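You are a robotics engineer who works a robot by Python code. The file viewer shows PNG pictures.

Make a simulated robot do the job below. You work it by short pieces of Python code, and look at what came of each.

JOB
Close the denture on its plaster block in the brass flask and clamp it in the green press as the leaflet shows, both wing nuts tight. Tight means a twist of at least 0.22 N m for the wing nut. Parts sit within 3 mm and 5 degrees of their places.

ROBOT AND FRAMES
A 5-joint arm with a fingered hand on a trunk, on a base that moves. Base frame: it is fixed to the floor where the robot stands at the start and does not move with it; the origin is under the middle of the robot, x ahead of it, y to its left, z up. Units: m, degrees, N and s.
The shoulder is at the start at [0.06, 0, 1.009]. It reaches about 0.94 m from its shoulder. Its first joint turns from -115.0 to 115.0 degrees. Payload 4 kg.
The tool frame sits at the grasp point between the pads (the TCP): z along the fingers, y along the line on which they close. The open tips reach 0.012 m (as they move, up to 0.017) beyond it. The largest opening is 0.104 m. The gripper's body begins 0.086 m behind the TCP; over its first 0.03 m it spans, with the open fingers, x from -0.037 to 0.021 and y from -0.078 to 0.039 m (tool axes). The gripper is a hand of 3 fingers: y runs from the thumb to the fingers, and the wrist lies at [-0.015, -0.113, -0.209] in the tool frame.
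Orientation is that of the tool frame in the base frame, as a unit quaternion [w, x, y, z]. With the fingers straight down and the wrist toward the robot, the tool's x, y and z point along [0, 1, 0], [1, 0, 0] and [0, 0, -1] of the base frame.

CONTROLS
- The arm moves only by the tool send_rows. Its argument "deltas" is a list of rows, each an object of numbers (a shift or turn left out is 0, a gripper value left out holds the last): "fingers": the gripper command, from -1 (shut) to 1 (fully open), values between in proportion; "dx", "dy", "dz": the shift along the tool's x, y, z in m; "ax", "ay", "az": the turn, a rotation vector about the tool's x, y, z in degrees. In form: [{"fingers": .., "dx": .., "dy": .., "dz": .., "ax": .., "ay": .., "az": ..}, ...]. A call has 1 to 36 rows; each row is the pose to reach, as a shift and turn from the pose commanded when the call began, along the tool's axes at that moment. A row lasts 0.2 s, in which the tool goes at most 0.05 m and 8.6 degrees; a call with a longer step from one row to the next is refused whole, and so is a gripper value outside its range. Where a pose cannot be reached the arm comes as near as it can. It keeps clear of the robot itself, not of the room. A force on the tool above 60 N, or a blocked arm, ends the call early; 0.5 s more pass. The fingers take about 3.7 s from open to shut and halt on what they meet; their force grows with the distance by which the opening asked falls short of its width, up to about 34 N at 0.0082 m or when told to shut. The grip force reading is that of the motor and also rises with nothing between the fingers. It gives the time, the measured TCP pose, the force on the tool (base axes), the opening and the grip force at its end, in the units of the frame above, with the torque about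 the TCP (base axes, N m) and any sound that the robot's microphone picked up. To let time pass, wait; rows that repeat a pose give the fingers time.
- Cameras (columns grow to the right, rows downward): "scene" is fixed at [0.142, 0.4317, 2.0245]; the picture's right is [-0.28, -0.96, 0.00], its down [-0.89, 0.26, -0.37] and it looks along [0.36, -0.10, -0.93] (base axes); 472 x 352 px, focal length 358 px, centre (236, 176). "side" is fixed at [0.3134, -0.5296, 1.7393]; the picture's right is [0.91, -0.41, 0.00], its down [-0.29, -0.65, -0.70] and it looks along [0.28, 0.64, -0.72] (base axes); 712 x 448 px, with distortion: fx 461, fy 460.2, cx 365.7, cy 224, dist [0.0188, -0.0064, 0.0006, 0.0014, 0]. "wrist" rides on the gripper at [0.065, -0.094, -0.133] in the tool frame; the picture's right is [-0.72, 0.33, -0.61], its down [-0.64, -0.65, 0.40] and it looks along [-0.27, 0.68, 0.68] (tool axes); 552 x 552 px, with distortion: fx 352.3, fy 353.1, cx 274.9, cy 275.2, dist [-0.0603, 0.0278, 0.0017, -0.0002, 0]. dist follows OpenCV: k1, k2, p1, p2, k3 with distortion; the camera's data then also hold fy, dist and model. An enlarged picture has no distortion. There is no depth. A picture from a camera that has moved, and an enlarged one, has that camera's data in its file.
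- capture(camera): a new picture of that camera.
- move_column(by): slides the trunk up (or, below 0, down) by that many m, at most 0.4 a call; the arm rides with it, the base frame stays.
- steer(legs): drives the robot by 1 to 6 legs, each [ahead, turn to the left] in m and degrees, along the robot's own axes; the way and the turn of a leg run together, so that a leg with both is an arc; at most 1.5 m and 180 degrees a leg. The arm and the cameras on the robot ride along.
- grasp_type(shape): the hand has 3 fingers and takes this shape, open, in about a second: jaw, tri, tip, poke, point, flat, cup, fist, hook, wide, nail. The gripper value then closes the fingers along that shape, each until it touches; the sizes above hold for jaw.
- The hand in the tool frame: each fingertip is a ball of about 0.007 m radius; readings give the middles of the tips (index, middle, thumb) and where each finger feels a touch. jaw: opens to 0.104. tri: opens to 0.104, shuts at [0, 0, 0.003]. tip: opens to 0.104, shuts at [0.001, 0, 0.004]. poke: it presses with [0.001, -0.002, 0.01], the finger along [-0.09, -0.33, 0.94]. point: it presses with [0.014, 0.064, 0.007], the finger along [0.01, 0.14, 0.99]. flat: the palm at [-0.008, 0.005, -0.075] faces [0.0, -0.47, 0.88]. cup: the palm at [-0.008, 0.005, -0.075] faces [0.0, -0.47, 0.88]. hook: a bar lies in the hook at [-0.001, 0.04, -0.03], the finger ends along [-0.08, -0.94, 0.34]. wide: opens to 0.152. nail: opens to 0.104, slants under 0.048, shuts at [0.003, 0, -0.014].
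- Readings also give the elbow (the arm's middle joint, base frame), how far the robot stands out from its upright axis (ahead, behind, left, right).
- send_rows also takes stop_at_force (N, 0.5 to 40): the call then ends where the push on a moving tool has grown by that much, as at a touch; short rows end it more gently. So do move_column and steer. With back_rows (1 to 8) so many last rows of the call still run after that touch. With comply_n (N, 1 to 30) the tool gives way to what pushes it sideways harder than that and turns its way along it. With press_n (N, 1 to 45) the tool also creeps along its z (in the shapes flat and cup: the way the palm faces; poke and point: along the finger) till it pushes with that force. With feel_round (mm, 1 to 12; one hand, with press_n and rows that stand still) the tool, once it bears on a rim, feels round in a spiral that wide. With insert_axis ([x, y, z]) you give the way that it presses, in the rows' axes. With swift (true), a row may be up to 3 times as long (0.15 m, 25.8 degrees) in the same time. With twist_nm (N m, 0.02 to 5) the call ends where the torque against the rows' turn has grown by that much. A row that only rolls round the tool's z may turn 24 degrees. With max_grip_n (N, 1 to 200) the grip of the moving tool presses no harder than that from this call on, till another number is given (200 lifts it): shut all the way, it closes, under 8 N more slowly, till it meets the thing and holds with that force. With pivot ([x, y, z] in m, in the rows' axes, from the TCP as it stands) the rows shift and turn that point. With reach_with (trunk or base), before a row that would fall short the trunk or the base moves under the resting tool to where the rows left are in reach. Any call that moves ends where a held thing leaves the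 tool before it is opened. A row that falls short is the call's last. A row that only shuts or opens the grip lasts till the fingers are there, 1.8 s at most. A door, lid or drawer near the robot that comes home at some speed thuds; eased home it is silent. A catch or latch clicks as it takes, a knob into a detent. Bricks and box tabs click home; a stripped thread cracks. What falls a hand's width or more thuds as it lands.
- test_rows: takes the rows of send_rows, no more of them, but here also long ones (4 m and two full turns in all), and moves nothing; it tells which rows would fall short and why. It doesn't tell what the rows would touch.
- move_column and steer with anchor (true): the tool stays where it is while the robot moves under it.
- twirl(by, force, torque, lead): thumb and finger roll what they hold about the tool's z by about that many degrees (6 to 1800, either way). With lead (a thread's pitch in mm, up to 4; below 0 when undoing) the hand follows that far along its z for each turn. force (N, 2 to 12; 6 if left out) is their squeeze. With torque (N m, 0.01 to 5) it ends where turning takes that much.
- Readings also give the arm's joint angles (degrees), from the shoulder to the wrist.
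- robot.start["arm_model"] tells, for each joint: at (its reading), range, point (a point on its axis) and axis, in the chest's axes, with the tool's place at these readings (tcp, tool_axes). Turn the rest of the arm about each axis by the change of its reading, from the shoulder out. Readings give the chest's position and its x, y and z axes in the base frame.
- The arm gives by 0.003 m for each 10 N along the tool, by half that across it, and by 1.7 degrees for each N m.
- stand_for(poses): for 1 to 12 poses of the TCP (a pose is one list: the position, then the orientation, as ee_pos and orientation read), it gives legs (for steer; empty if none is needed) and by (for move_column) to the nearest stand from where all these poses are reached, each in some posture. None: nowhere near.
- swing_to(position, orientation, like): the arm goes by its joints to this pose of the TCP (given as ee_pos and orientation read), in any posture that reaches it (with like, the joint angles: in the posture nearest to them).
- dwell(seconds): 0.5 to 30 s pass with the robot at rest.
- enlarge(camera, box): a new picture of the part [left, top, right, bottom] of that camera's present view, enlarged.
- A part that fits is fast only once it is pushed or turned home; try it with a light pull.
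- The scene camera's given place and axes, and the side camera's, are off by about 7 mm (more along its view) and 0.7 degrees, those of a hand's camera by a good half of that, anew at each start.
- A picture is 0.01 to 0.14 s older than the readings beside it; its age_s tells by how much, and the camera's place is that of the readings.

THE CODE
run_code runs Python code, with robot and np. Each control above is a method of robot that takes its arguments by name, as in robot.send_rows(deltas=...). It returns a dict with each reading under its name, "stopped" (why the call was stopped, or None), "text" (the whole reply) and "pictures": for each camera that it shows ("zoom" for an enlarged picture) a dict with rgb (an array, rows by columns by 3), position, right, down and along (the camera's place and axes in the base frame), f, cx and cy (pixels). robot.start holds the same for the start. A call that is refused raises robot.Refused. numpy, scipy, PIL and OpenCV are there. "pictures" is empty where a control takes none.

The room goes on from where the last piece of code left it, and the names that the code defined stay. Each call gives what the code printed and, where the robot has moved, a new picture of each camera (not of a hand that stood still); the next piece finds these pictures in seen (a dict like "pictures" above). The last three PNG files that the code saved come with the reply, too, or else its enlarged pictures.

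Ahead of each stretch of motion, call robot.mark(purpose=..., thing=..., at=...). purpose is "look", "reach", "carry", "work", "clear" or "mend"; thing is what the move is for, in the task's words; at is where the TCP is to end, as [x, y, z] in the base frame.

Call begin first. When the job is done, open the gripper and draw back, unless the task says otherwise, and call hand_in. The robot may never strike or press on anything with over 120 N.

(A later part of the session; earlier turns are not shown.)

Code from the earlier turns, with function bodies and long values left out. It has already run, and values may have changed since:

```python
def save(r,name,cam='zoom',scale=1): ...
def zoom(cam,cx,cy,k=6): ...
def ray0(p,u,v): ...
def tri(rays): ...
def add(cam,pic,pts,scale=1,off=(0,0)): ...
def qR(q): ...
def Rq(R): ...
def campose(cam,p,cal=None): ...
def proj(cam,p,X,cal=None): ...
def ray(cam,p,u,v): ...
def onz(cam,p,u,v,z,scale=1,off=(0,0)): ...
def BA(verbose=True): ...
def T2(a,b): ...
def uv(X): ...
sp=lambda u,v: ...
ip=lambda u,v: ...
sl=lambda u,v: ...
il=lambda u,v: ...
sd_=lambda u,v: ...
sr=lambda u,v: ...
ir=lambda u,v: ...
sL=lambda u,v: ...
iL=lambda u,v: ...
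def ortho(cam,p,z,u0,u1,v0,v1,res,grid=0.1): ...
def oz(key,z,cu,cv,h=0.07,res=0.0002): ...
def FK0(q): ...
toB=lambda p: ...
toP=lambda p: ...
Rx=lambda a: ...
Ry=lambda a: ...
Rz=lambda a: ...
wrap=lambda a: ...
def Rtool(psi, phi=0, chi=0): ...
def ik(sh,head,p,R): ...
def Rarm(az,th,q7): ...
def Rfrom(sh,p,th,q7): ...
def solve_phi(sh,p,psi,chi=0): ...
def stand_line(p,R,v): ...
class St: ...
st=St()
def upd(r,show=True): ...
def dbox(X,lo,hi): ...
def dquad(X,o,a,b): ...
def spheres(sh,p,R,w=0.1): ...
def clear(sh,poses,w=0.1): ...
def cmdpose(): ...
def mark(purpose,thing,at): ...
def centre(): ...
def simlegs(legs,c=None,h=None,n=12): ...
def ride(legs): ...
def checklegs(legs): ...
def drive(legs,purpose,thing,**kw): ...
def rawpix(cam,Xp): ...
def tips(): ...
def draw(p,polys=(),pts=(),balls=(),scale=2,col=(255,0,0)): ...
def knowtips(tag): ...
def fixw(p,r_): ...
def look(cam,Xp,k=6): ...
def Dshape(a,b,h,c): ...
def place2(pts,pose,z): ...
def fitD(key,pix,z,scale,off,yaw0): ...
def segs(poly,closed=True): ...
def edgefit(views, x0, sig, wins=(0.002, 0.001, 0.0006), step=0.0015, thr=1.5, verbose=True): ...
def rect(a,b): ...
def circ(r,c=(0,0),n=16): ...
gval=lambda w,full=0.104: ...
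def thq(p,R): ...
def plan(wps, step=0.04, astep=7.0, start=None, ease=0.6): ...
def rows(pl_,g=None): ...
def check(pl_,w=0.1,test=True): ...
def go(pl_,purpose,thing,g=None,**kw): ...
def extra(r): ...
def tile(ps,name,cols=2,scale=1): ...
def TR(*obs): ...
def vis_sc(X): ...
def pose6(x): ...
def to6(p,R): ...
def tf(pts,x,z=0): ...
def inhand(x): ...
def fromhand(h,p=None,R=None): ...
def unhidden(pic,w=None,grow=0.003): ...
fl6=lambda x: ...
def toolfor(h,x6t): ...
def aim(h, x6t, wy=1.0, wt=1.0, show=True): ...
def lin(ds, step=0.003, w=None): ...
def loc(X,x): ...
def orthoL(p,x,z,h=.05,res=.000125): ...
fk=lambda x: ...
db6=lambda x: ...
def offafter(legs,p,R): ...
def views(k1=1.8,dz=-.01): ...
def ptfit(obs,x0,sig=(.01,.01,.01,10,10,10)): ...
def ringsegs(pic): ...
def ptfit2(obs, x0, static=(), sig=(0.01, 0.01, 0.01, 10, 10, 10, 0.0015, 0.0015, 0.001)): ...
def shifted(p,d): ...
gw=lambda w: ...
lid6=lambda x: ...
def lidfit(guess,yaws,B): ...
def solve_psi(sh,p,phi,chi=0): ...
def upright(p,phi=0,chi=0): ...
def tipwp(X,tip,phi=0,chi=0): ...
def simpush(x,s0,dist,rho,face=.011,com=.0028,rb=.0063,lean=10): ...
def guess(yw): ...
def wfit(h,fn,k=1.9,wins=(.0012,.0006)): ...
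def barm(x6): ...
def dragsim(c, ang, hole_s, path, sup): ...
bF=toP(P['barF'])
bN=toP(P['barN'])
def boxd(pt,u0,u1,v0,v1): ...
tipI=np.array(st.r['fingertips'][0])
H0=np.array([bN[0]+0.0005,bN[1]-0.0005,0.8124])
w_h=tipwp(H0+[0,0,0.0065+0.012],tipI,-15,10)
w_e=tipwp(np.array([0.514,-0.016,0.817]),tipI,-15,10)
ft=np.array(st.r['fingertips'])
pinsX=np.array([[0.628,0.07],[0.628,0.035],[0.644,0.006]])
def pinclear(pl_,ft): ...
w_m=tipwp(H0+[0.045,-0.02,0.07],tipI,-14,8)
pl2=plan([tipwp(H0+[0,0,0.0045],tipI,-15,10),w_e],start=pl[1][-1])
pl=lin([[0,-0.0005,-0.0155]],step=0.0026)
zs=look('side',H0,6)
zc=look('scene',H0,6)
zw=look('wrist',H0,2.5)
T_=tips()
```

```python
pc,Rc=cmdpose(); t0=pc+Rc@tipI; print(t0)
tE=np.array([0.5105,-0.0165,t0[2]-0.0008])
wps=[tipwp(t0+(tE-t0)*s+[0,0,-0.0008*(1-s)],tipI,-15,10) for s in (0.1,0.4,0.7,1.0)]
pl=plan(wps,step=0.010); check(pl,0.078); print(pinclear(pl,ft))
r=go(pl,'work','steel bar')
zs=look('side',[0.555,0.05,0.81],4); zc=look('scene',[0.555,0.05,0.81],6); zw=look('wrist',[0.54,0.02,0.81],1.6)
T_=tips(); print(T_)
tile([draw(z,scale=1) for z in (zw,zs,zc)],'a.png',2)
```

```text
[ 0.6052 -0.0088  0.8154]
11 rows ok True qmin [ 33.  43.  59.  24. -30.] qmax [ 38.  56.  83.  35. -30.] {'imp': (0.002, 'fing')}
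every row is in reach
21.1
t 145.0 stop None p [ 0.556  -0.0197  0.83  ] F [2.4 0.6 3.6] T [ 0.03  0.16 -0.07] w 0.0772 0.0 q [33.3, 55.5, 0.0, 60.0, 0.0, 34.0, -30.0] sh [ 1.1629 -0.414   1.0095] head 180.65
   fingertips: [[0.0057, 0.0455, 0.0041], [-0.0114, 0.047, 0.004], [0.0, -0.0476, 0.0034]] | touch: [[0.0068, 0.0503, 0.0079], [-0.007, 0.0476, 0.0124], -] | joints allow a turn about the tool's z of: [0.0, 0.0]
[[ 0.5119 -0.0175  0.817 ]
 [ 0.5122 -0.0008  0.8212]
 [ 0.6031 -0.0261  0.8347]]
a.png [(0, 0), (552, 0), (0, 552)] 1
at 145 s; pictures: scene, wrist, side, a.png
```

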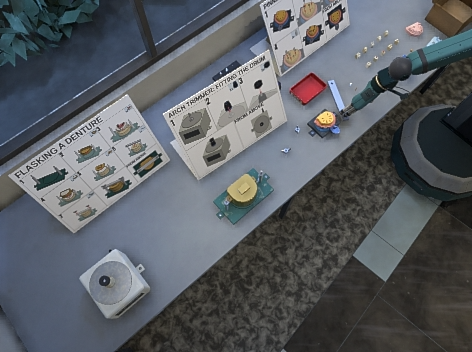

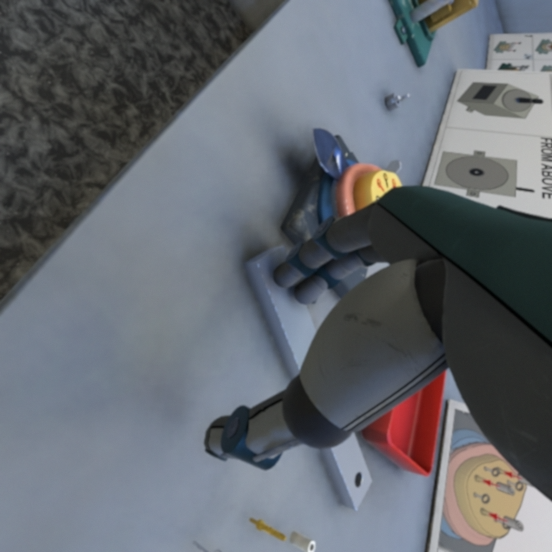

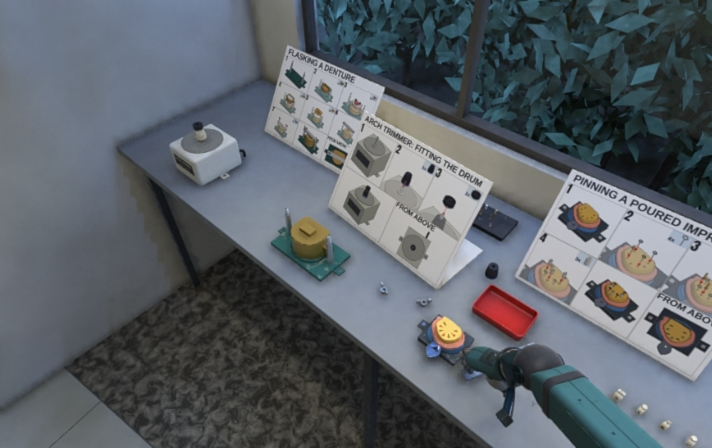

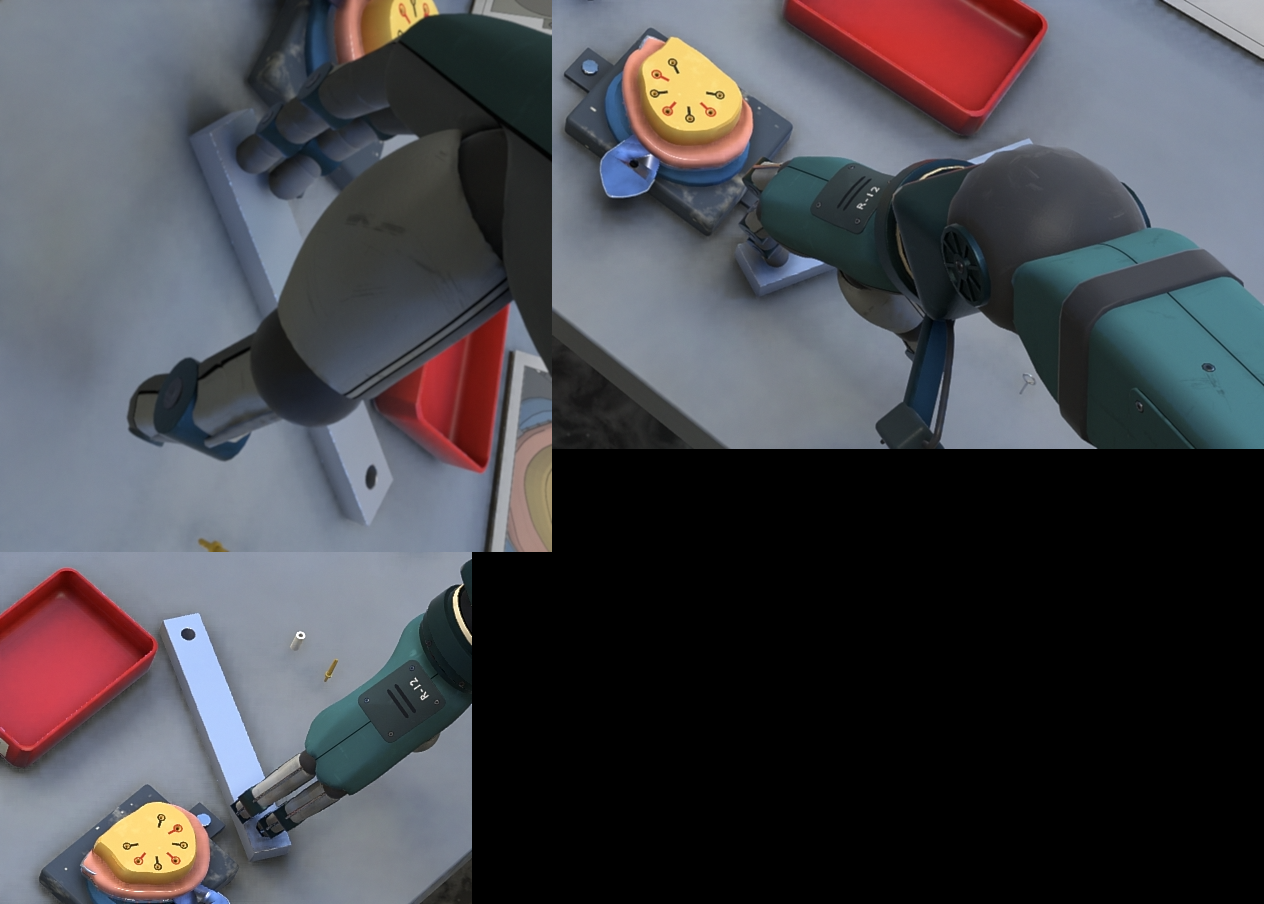

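```python
print(rect(0.0925,0.01275))
BL,BW=0.0925,0.01275
def bar_top(x):
    return [tf(rect(BL,BW),x,0.0),tf(circ(0.00475,(0.078,0)),x,0.0),tf(circ(0.00475,(-0.078,0)),x,0.0)]
def bar_segs(x):
    return sum([list(segs(q)) for q in bar_top(x)],[])
f1=onz('scene',zc,188,634-552,0.8124); f2=onz('wrist',zw,370.5,476.5,0.8124); print(f1,f2)
x0=np.array([(f1[0]+0.512)/2,(f1[1]-0.017)/2,0.8124,0,0,0]); 
print(pose6(np.array([0,0,0,30,0,0.])),pose6(np.array([0,0,0,0,0,30.])))
```

```text
[[-0.0925  0.0127]
 [ 0.0925  0.0127]
 [ 0.0925 -0.0127]
 [-0.0925 -0.0127]]
[ 0.8702 -0.1939  0.8124] [ 0.8685 -0.1945  0.8124]
(array([0., 0., 0.]), array([[ 1.   ,  0.   ,  0.   ],
       [ 0.   ,  0.866, -0.5  ],
       [ 0.   ,  0.5  ,  0.866]])) (array([0., 0., 0.]), array([[ 0.866, -0.5  ,  0.   ],
       [ 0.5  ,  0.866,  0.   ],
       [ 0.   ,  0.   ,  1.   ]]))
at 145 s; pictures: none, as the robot has not moved
```

```python
f1=toP(f1); f2=toP(f2); print(f1,f2)
x0=np.array([(f1[0]+0.512)/2,(f1[1]-0.017)/2,0.8124,0,0,np.degrees(np.arctan2(f1[1]+0.017,f1[0]-0.512))]); print(x0)
xb=edgefit([(z,bar_segs,unhidden(z)) for z in (zc,zw)],x0,[0.003,0.003,0.0002,0.05,0.05,2])
print(xb)
xb=np.array(xb[0] if isinstance(xb,tuple) else xb)
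tile([draw(z,polys=bar_top(xb),scale=1.8) for z in (zw,zc)],'a.png',2)
```

```text
[0.584  0.1217 0.8124] [0.5838 0.1199 0.8124]
[ 0.548   0.0524  0.8124  0.      0.     62.5638]
fit [ 0.5476  0.0527  0.8113 -0.3872 -0.9494 62.066 ] n 311 med mm 0.12
[ 0.5476  0.0527  0.8113 -0.3872 -0.9494 62.066 ]
a.png [(0, 0), (993, 0)] 1
at 145 s; pictures: a.png
```

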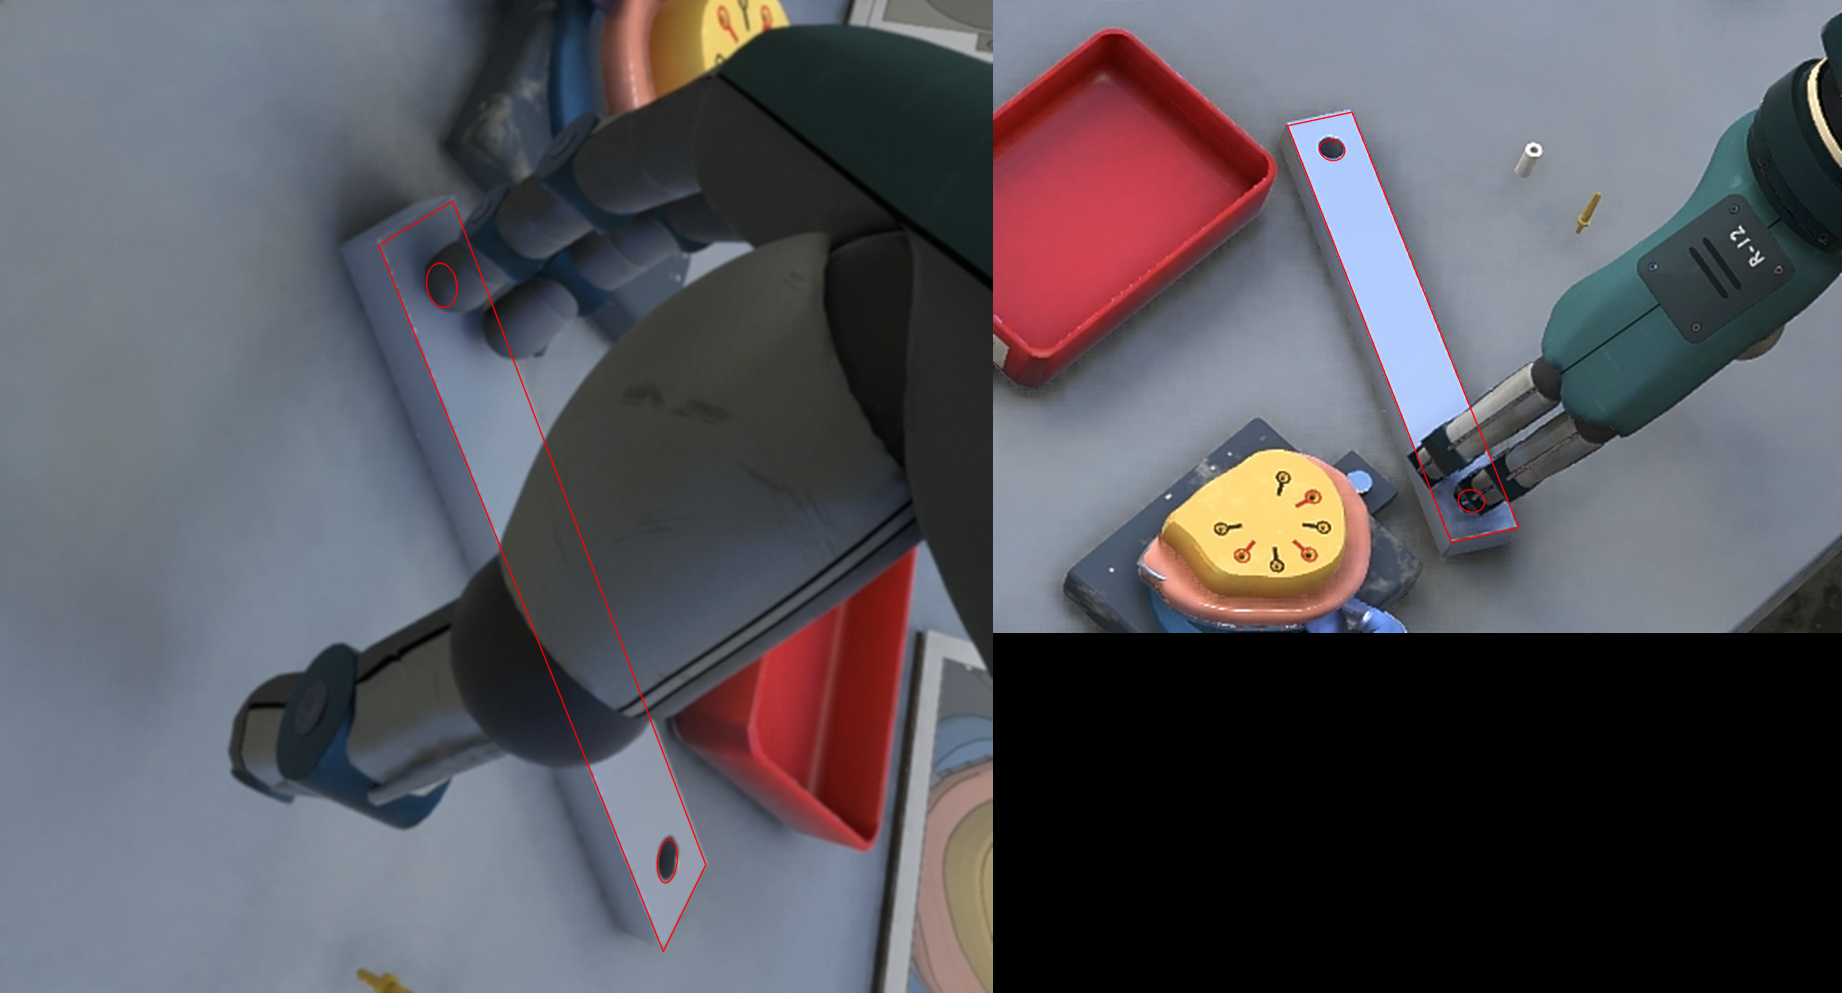

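```python
def tn(a): 
    a=np.radians(a); return np.array([np.cos(a),np.sin(a),0]),np.array([-np.sin(a),np.cos(a),0])
c0=np.array([0.5479,0.0524,0.0]); a0=62.3; t0_,n0_=tn(a0)
N_=c0-0.092*t0_
a1=52.0
for _ in range(3):
    t1_,n1_=tn(a1); c1=N_+0.092*t1_; a1=solve_psi(st.sh,c1+[0,0,0.814],0,-1.5)-90
print(c1,a1)
zM=0.8005+0.0102
M0=c0+t0_*0.0113+n0_*(0.01275+0.0065+0.006)+[0,0,zM]
M1=c1+t1_*0.0101+n1_*(0.01275+0.0065-0.001)+[0,0,zM]
tM=lambda w:np.array([-0.0114,w/2+0.008,0.004])
pc,Rc=cmdpose(); tc=pc+Rc@tipI
wA=tipwp(tc+[0.003,0.0,0.014],tipI,-14,9)
wB=tipwp(M0+[-0.004,-0.02,0.030],tM(0.045),-4,2)
wC=tipwp(M0+[0,0,0.016],tM(0.039),0,-1.5)
wD=tipwp(M0,tM(0.039),0,-1.5)
wE=tipwp(M1,tM(0.030),0,-1.5)
p1=plan([wA],step=0.01); p2=plan([wB,wC],step=0.02,astep=6,start=p1[1][-1]); p3=plan([wD],step=0.007,start=p2[1][-1]); p4=plan([wE],step=0.005,start=p3[1][-1])
pl=(p1[0],p1[1]+p2[1]+p3[1]+p4[1])
n1,n2,n3,n4=[len(q[1]) for q in (p1,p2,p3,p4)]; print(n1,n2,n3,n4)
g=[gw(0.078)]*n1+[gw(0.039)]*(n2+n3)+[gw(0.030)]*n4
check(pl,0.045); print(pinclear(pl,ft))
for (p_,R_),g_ in zip(pl[1],g): print(p_.round(4),(p_+R_@tipI).round(4),(p_+R_@ft[2]).round(4),round(g_,2))
```

```text
[0.5623 0.043  0.    ] 51.583869934143195
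3 7 4 6
20 rows ok True qmin [ 33.  54.  53.  22. -30.] qmax [39. 61. 63. 35. -0.] {'imp': (0.011, 'fing'), 'red': (0.026, 'fing')}
every row is in reach
26.0
[ 0.5568 -0.0195  0.8319] [ 0.5112 -0.0164  0.8184] [ 0.6039 -0.0261  0.8367] 0.03
[ 0.5583 -0.0203  0.8379] [ 0.5126 -0.0164  0.8247] [ 0.6052 -0.0277  0.8423] 0.03
[ 0.5591 -0.0208  0.8414] [ 0.5134 -0.0164  0.8286] [ 0.606  -0.0287  0.8456] 0.03
[ 0.5568 -0.0148  0.8426] [ 0.5111 -0.0084  0.8304] [ 0.6033 -0.025   0.8462] -0.49
[ 0.5534 -0.0045  0.844 ] [0.508  0.0053 0.833 ] [ 0.5989 -0.0185  0.8464] -0.49
[0.5505 0.0063 0.8447] [0.5057 0.0195 0.8352] [ 0.5949 -0.0113  0.8457] -0.49
[0.5483 0.0174 0.8449] [0.5043 0.0341 0.837 ] [ 0.5911 -0.0037  0.8446] -0.49
[0.5468 0.0289 0.8449] [0.5039 0.0489 0.8386] [0.5878 0.0045 0.8432] -0.49
[0.5459 0.0409 0.8373] [0.5043 0.0639 0.8329] [0.5847 0.0134 0.8338] -0.49
[0.5455 0.0482 0.83  ] [0.5049 0.073  0.8268] [0.583  0.019  0.8253] -0.49
[0.5455 0.0482 0.827 ] [0.5049 0.073  0.8238] [0.583  0.019  0.8223] -0.49
[0.5455 0.0482 0.822 ] [0.5049 0.073  0.8188] [0.583  0.019  0.8173] -0.49
[0.5455 0.0482 0.817 ] [0.5049 0.073  0.8138] [0.583  0.019  0.8123] -0.49
[0.5455 0.0482 0.814 ] [0.5049 0.073  0.8108] [0.583  0.019  0.8093] -0.49
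[0.5478 0.0471 0.814 ] [0.5072 0.072  0.8108] [0.5853 0.0179 0.8093] -0.61
[0.5516 0.0454 0.814 ] [0.5111 0.0703 0.8109] [0.589  0.0161 0.8094] -0.61
[0.5554 0.0436 0.814 ] [0.5149 0.0686 0.8109] [0.5928 0.0143 0.8094] -0.61
[0.5592 0.0418 0.8141] [0.5187 0.0668 0.8109] [0.5966 0.0125 0.8094] -0.61
[0.563  0.0401 0.8141] [0.5226 0.0651 0.8109] [0.6003 0.0107 0.8094] -0.61
[0.5653 0.039  0.8141] [0.5249 0.0641 0.8109] [0.6026 0.0096 0.8095] -0.61
at 145 s; pictures: scene, wrist, side
```

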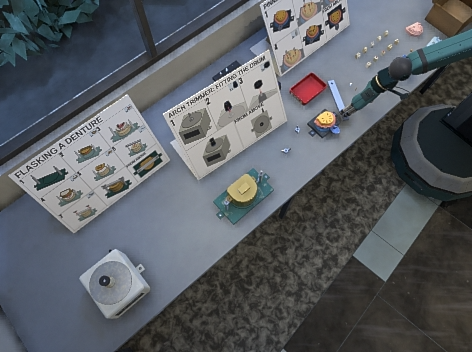

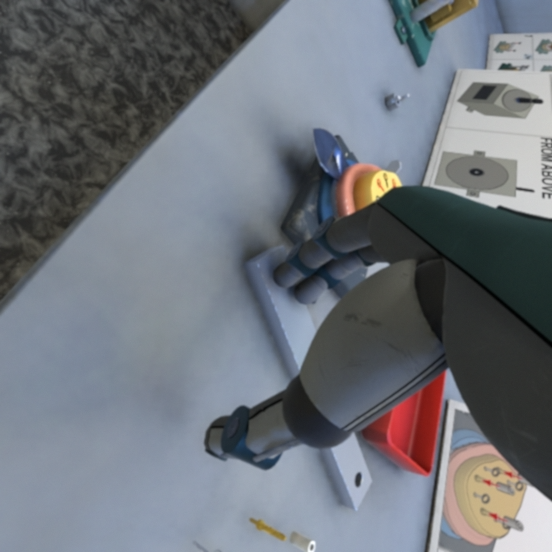

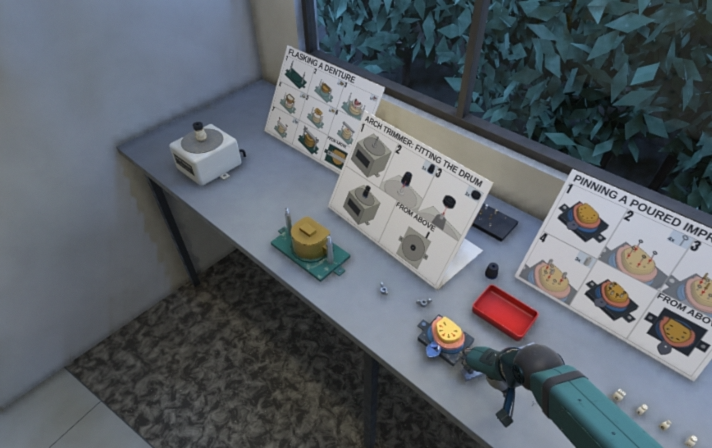

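```python
pl=(p1[0],p1[1]+p2[1])
r=go(pl,'reach','steel bar',g=g[:n1+n2])
zs=look('side',[0.555,0.05,0.81],4); zc=look('scene',[0.555,0.05,0.81],6); zw=look('wrist',[0.545,0.045,0.81],1.6)
T_=tips(); print(T_, cmdpose()[0])
xs=edgefit([(zc,bar_segs,unhidden(zc))],[0.5479,0.0527,0.8124,0,0,62.3],[0.003,0.003,0.00002,0.005,0.005,2])
xw=edgefit([(zw,bar_segs,unhidden(zw))],[0.5479,0.0527,0.8124,0,0,62.3],[0.003,0.003,0.00002,0.005,0.005,2],wins=(0.003,0.0015,0.0007))
tile([draw(zw,polys=bar_top(xw),balls=T_,scale=1.8),draw(zc,polys=bar_top(xs),balls=T_,scale=1.8),draw(zs,polys=bar_top(xs),balls=T_,scale=1.3)],'a.png',2)
```

```text
t 147.5 stop None p [0.5472 0.0483 0.8307] F [-0.2 -0.2 -0.7] T [-0.03 -0.03 -0.02] w 0.0378 0.1 q [38.7, 59.8, 0.0, 54.3, 0.0, 27.5, -0.1] sh [ 1.1626 -0.4141  1.0092] head 180.66
   fingertips: [[0.0055, 0.0255, 0.0033], [-0.0115, 0.0267, 0.0034], [-0.0002, -0.0271, 0.0035]] | joints allow a turn about the tool's z of: [0.0, 0.0]
[[0.5236 0.0597 0.828 ]
 [0.5331 0.0738 0.828 ]
 [0.5686 0.0319 0.8265]] [0.5453 0.0483 0.8296]
fit [ 0.547   0.0529  0.8124  0.0009 -0.0008 61.877 ] n 231 med mm 0.11
fit [ 0.548   0.0511  0.8124 -0.      0.0001 62.069 ] n 160 med mm 0.07
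a.png [(0, 0), (993, 0), (0, 993)] 1
at 147 s; pictures: scene, wrist, side, a.png
```

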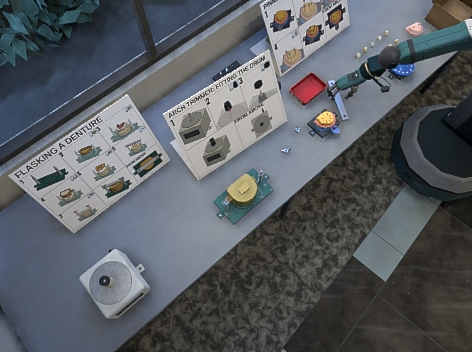

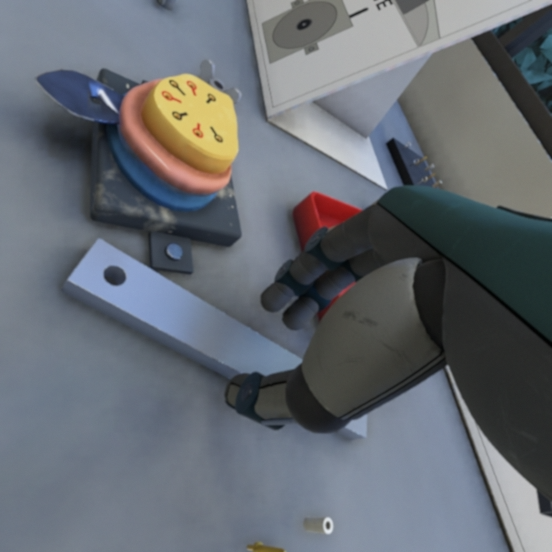

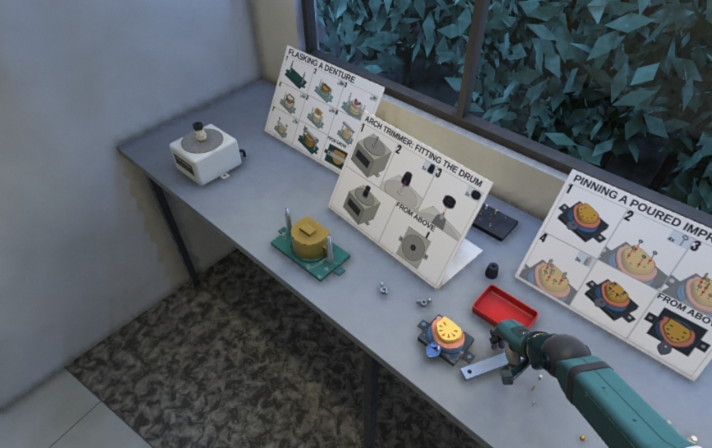

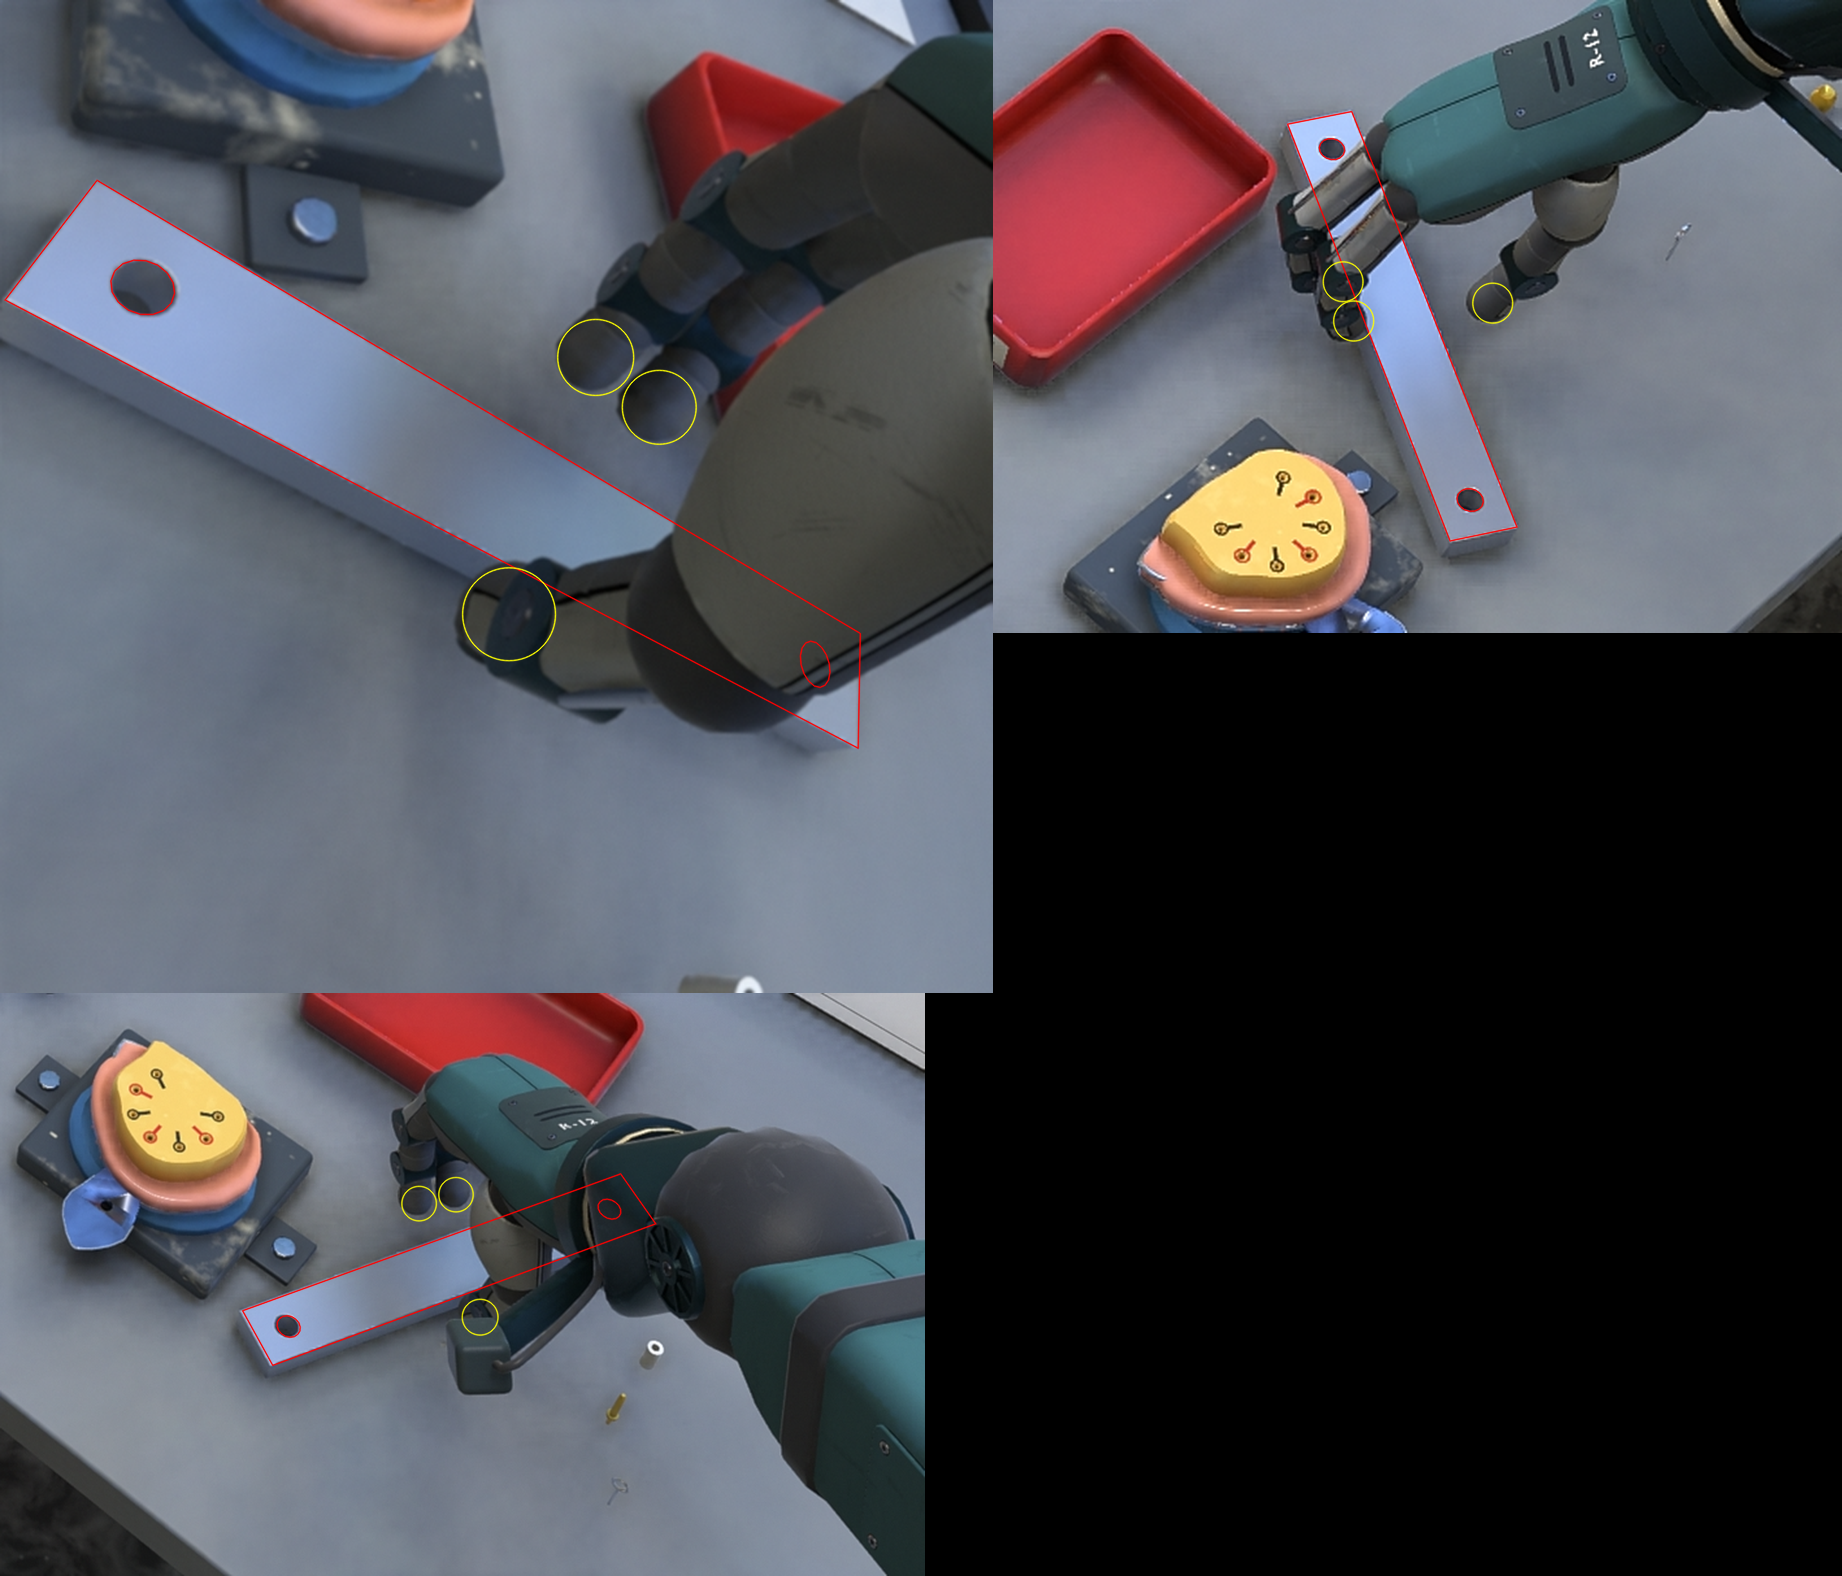

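```python
c0=np.array([0.5465,0.0515,0.0]); a0=62.0; t0_,n0_=tn(a0); N_=c0-0.092*t0_; a1=52.0
for _ in range(3):
    t1_,n1_=tn(a1); c1=N_+0.092*t1_; a1=solve_psi(st.sh,c1+[0,0,0.814],0,-1.0)-90
zM=0.8005+0.0100
tM=lambda w:np.array([-0.0115,w/2+0.0073,0.0034])
M0=c0+t0_*0.0113+n0_*(0.01275+0.0065+0.005)+[0,0,zM]
M1=c1+t1_*0.0101+n1_*(0.01275+0.0065-0.001)+[0,0,zM]
wD=tipwp(M0,tM(0.039),0,-1.0); wE=tipwp(M1,tM(0.030),0,-1.0)
p3=plan([wD],step=0.007); p4=plan([wE],step=0.005,start=p3[1][-1])
pl=(p3[0],p3[1]+p4[1]); g=[gw(0.039)]*len(p3[1])+[gw(0.030)]*len(p4[1])
print(wD[0],wE[0])
r=go(pl,'work','steel bar',g=g)
def barlook(x0,kw=1.4):
    global zs,zc,zw,xs,xw
    X=np.array(x0[:3])
    zs=look('side',X,4); zc=look('scene',X,6); zw=look('wrist',X,kw)
    T_=tips(); print(T_, cmdpose()[0])
    xs=edgefit([(zc,bar_segs,unhidden(zc))],x0,[0.003,0.003,0.00002,0.005,0.005,3],wins=(0.005,0.003,0.0015,0.0007))
    xw=edgefit([(zw,bar_segs,unhidden(zw))],xs,[0.003,0.003,0.00002,0.005,0.005,2],wins=(0.003,0.0015,0.0007))
    tile([draw(zw,polys=bar_top(xw),balls=T_,scale=1.8),draw(zc,polys=bar_top(xs),balls=T_,scale=1.8),draw(zs,polys=bar_top(xs),balls=T_,scale=1.3)],'a.png',2)
    print('bar in tool (wrist)',st.R.T@(xw[:3]-st.p),'(scene)',st.R.T@(xs[:3]-st.p),'tool psi-90',np.degrees(np.arctan2(st.R[1,1],st.R[0,1]))-90)
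barlook([c1[0],c1[1],0.8124,0,0,a1+1])
```

```text
[0.5445 0.0473 0.8134] [0.5627 0.0388 0.8135]
t 149.6 stop None p [0.5627 0.0387 0.8139] F [-0.8 -0.7  1.2] T [-0.01  0.    0.03] w 0.0287 0.1 q [38.9, 57.2, 0.0, 62.0, 0.0, 22.6, 0.0] sh [ 1.162  -0.4144  1.0085] head 180.66
   fingertips: [[0.0062, 0.022, 0.0038], [-0.0111, 0.0222, 0.0047], [0.0009, -0.0236, 0.0028]] | touch: [-, [-0.0106, 0.0172, 0.0036], -] | joints allow a turn about the tool's z of: [0.0, 0.0]
[[0.5415 0.0475 0.8105]
 [0.5521 0.0612 0.8096]
 [0.5807 0.0234 0.8107]] [0.563  0.0396 0.8139]
fit [ 0.562   0.0442  0.8124  0.0009 -0.0008 57.2383] n 223 med mm 0.19
fit [ 0.5619  0.0426  0.8124  0.001  -0.0005 57.4446] n 156 med mm 0.06
a.png [(0, 0), (993, 0), (0, 993)] 1
bar in tool (wrist) [-0.0025  0.003   0.0015] (scene) [-0.0039  0.0039  0.0016] tool psi-90 51.77157684617006
at 150 s; pictures: scene, wrist, side, a.png
```

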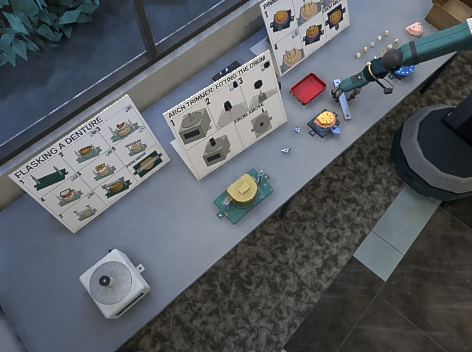

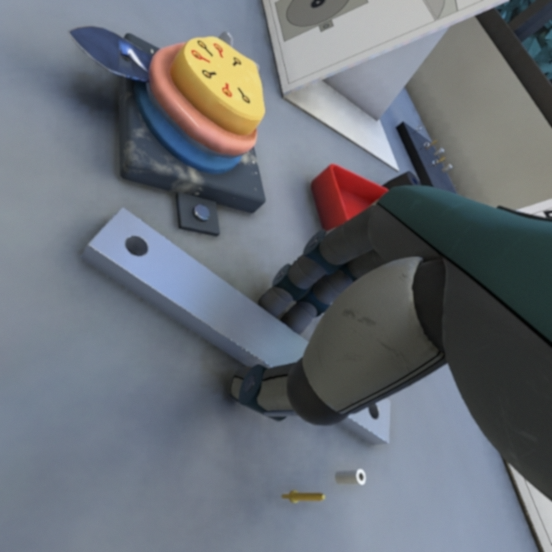

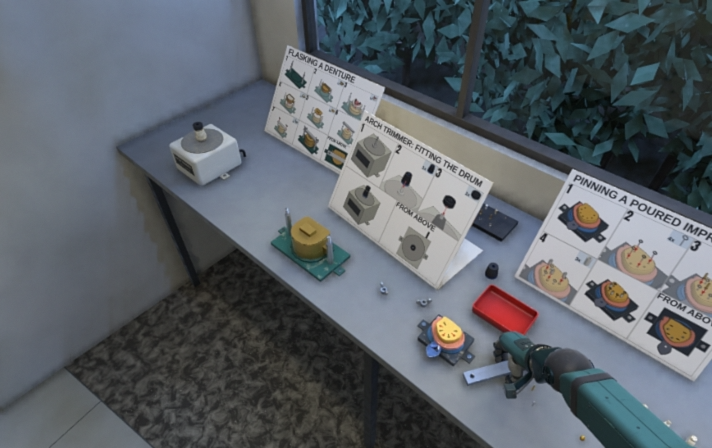

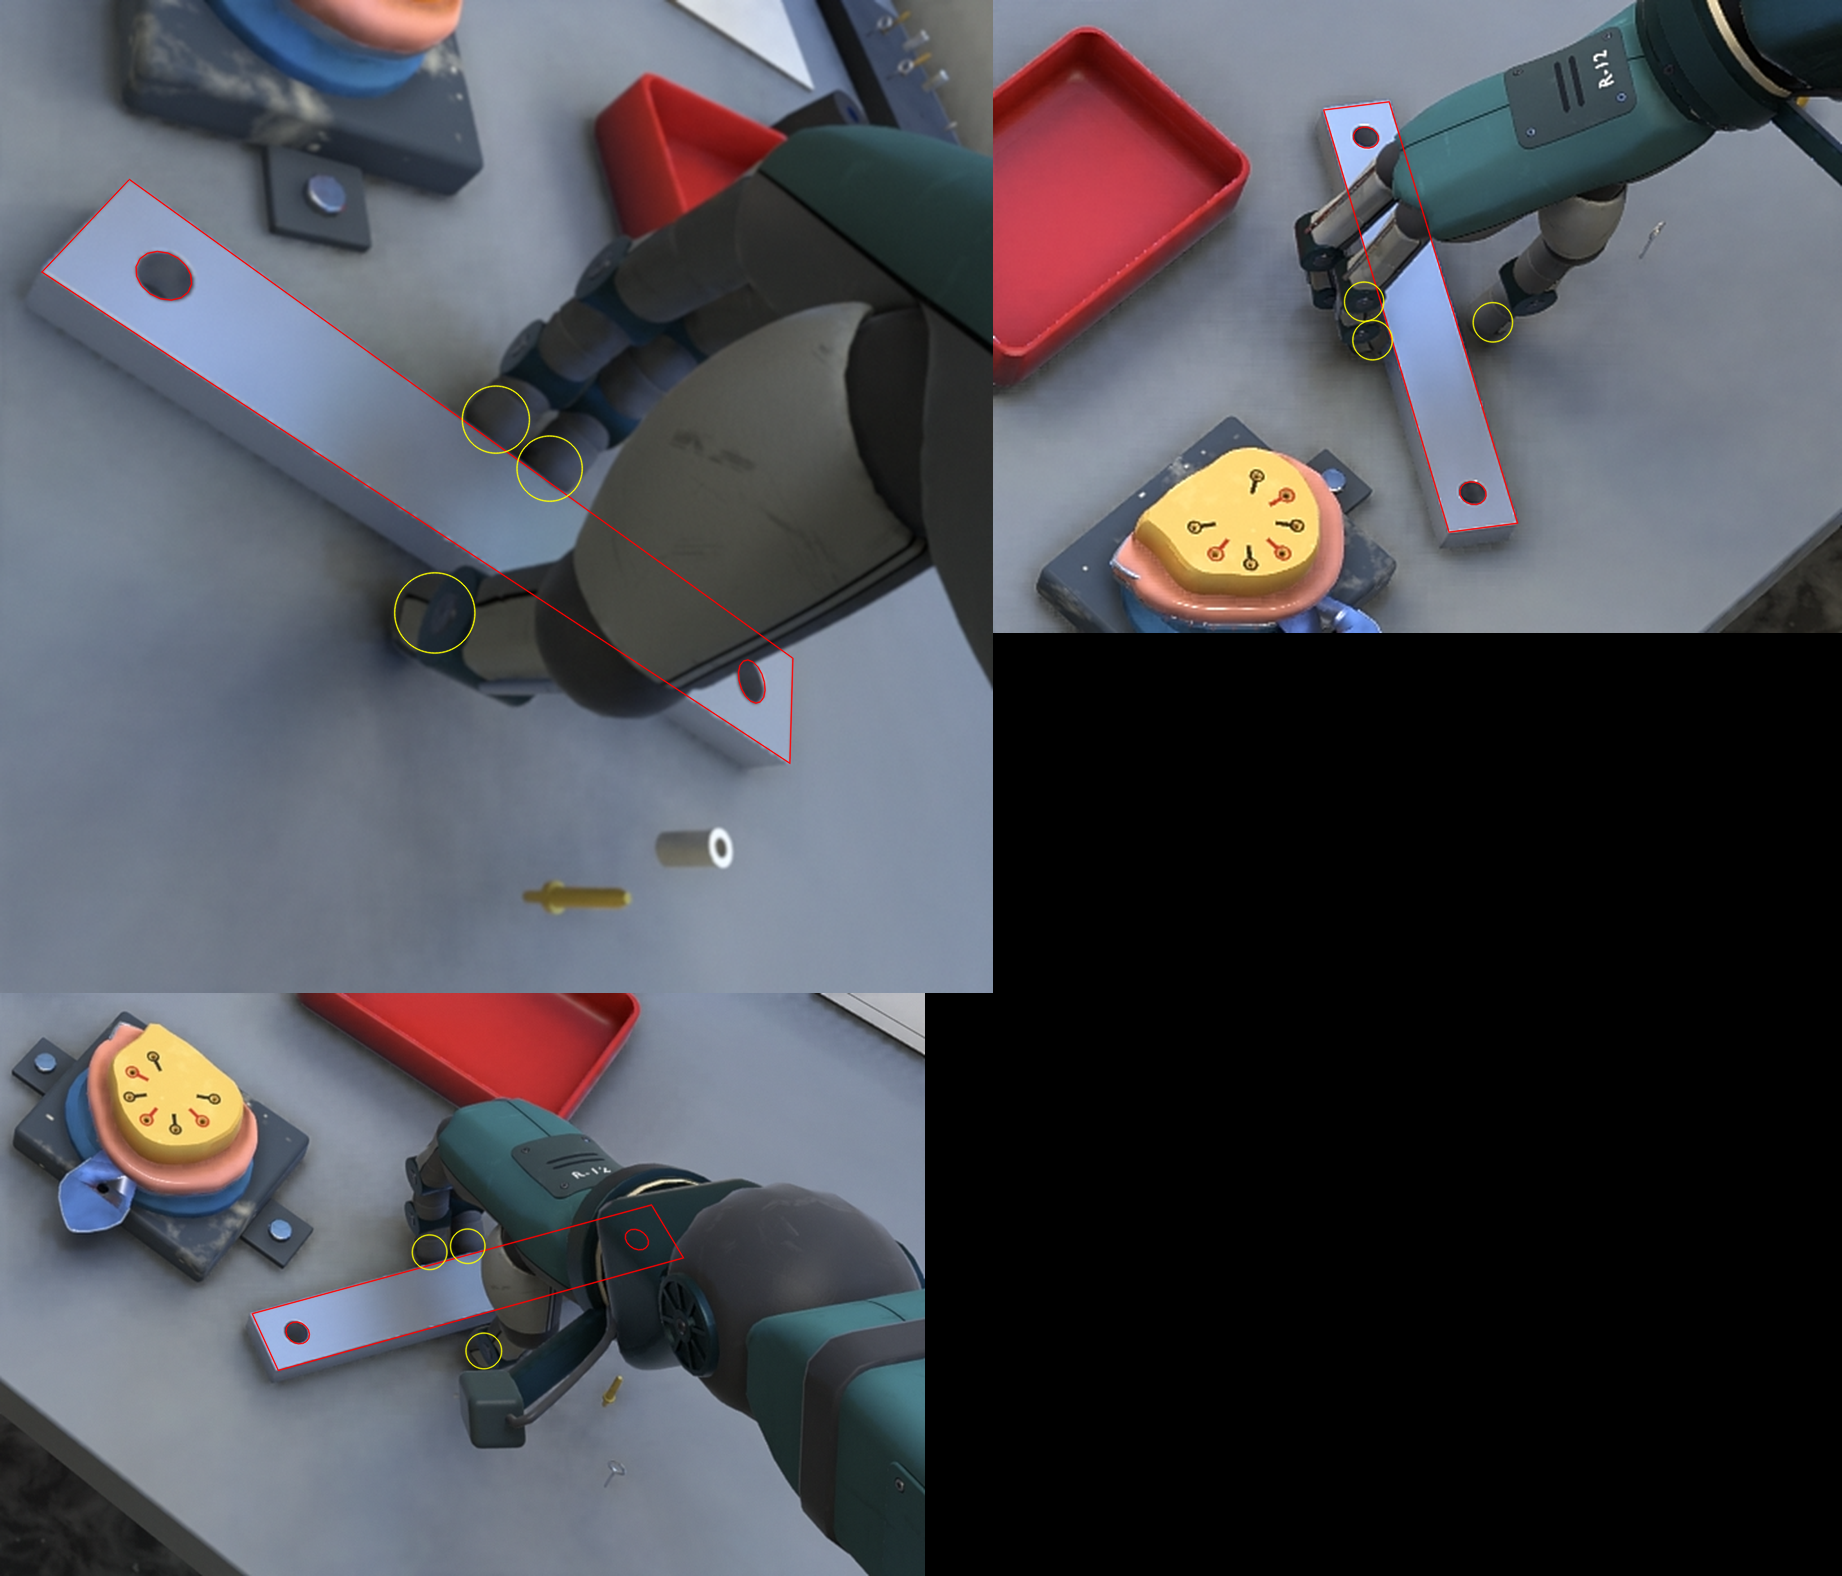

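```python
pc,Rc=cmdpose()
pg=pc+Rc@np.array([-0.0014,0.0015,0.0004])
wG=upright(pg,-2.0,-1.5)
pa=plan([wG],step=0.002,astep=2.5); na=len(pa[1]); print(na)
pl=(pa[0],pa[1]+[pa[1][-1]]*4)
g=[gw(0.030)]*(na+1)+[-1]*3
r=go(pl,'reach','steel bar',g=g,press_n=3,max_grip_n=28)
barlook([0.563,0.0425,0.8124,0,0,56])
```

```text
Traceback (most recent call last):
  File "code82", line 4, in <module>
    pa=plan([wG],step=0.002,astep=2.5); na=len(pa[1]); print(na)
  File "code16", line 10, in plan
    p0,R0=start or cmdpose(); K=np.array([np.r_[p0,thq(p0,R0)]]+[np.r_[w[0],w[1],w[2]] for w in wps])
                                ~~~~~~~~^^^^^^^^^^^^^^^^^^^^^^^^^^^^^^^^^^^^^^^^^^^^^^^^^^^^^^^^^^^^^
ValueError: setting an array element with a sequence. The requested array has an inhomogeneous shape after 1 dimensions. The detected shape was (2,) + inhomogeneous part.
at 150 s; pictures: scene, wrist, side
```

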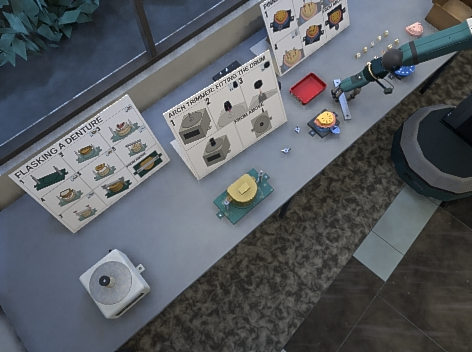

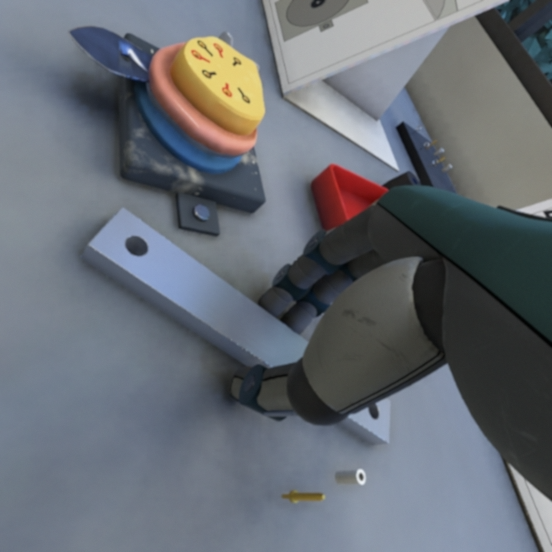

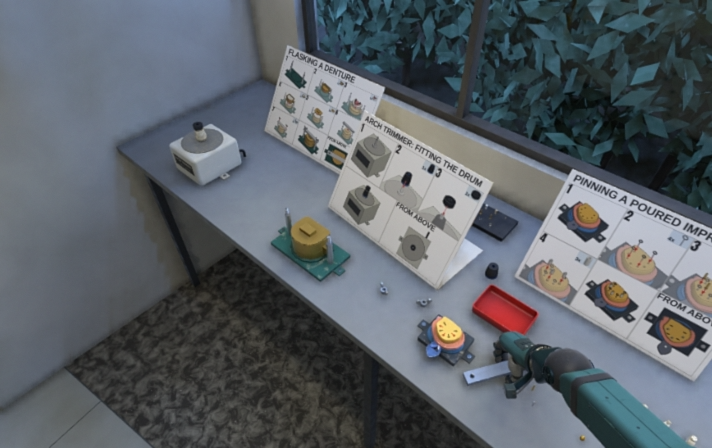

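```python
Z3=np.zeros(3)
wG=tipwp(pg,Z3,-2.0,-1.5); print(wG,pc)
pa=plan([wG],step=0.002,astep=2.5); na=len(pa[1]); print(na)
pl=(pa[0],pa[1]+[pa[1][-1]]*3)
g=[gw(0.030)]*(na+1)+[-1]*2
r=go(pl,'reach','steel bar',g=g,press_n=3,max_grip_n=28)
barlook([0.563,0.0425,0.8124,0,0,56])
```

```text
(array([0.5627, 0.0416, 0.8135]), np.float64(141.4602936610496), np.float64(-3.214494595252106)) [0.563  0.0396 0.8139]
3
t 151.8 stop None p [0.5641 0.0428 0.8126] F [-0.1  0.7  2.5] T [-0.04 -0.01 -0.13] w 0.0208 28.2 q [38.9, 57.6, 0.0, 61.7, 0.0, 22.4, -3.2] sh [ 1.1626 -0.4123  1.0102] head 180.65
   mean force: [-0.18, 0.09, 2.27] | fingertips: [[0.0091, 0.0169, 0.0048], [-0.0105, 0.0198, 0.0029], [0.0002, -0.0166, 0.0031]] | touch: [[0.0093, 0.0131, 0.0041], [-0.0106, 0.0143, 0.0025], [0.0013, -0.0131, 0.0027]] | joints allow a turn about the tool's z of: [0.0, 0.0]
[[0.5451 0.0455 0.8079]
 [0.5542 0.063  0.8106]
 [0.5775 0.0331 0.8091]] [0.5638 0.0407 0.8111]
fit [ 0.5632  0.0437  0.8124  0.0009 -0.0008 57.1013] n 205 med mm 0.2
fit [ 0.5639  0.0434  0.8124  0.001  -0.0004 57.2313] n 150 med mm 0.12
a.png [(0, 0), (993, 0), (0, 993)] 1
bar in tool (wrist) [-0.0004  0.0005  0.0002] (scene) [-0.0002  0.0013  0.0002] tool psi-90 54.32717192045152
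at 152 s; pictures: scene, wrist, side, a.png
```

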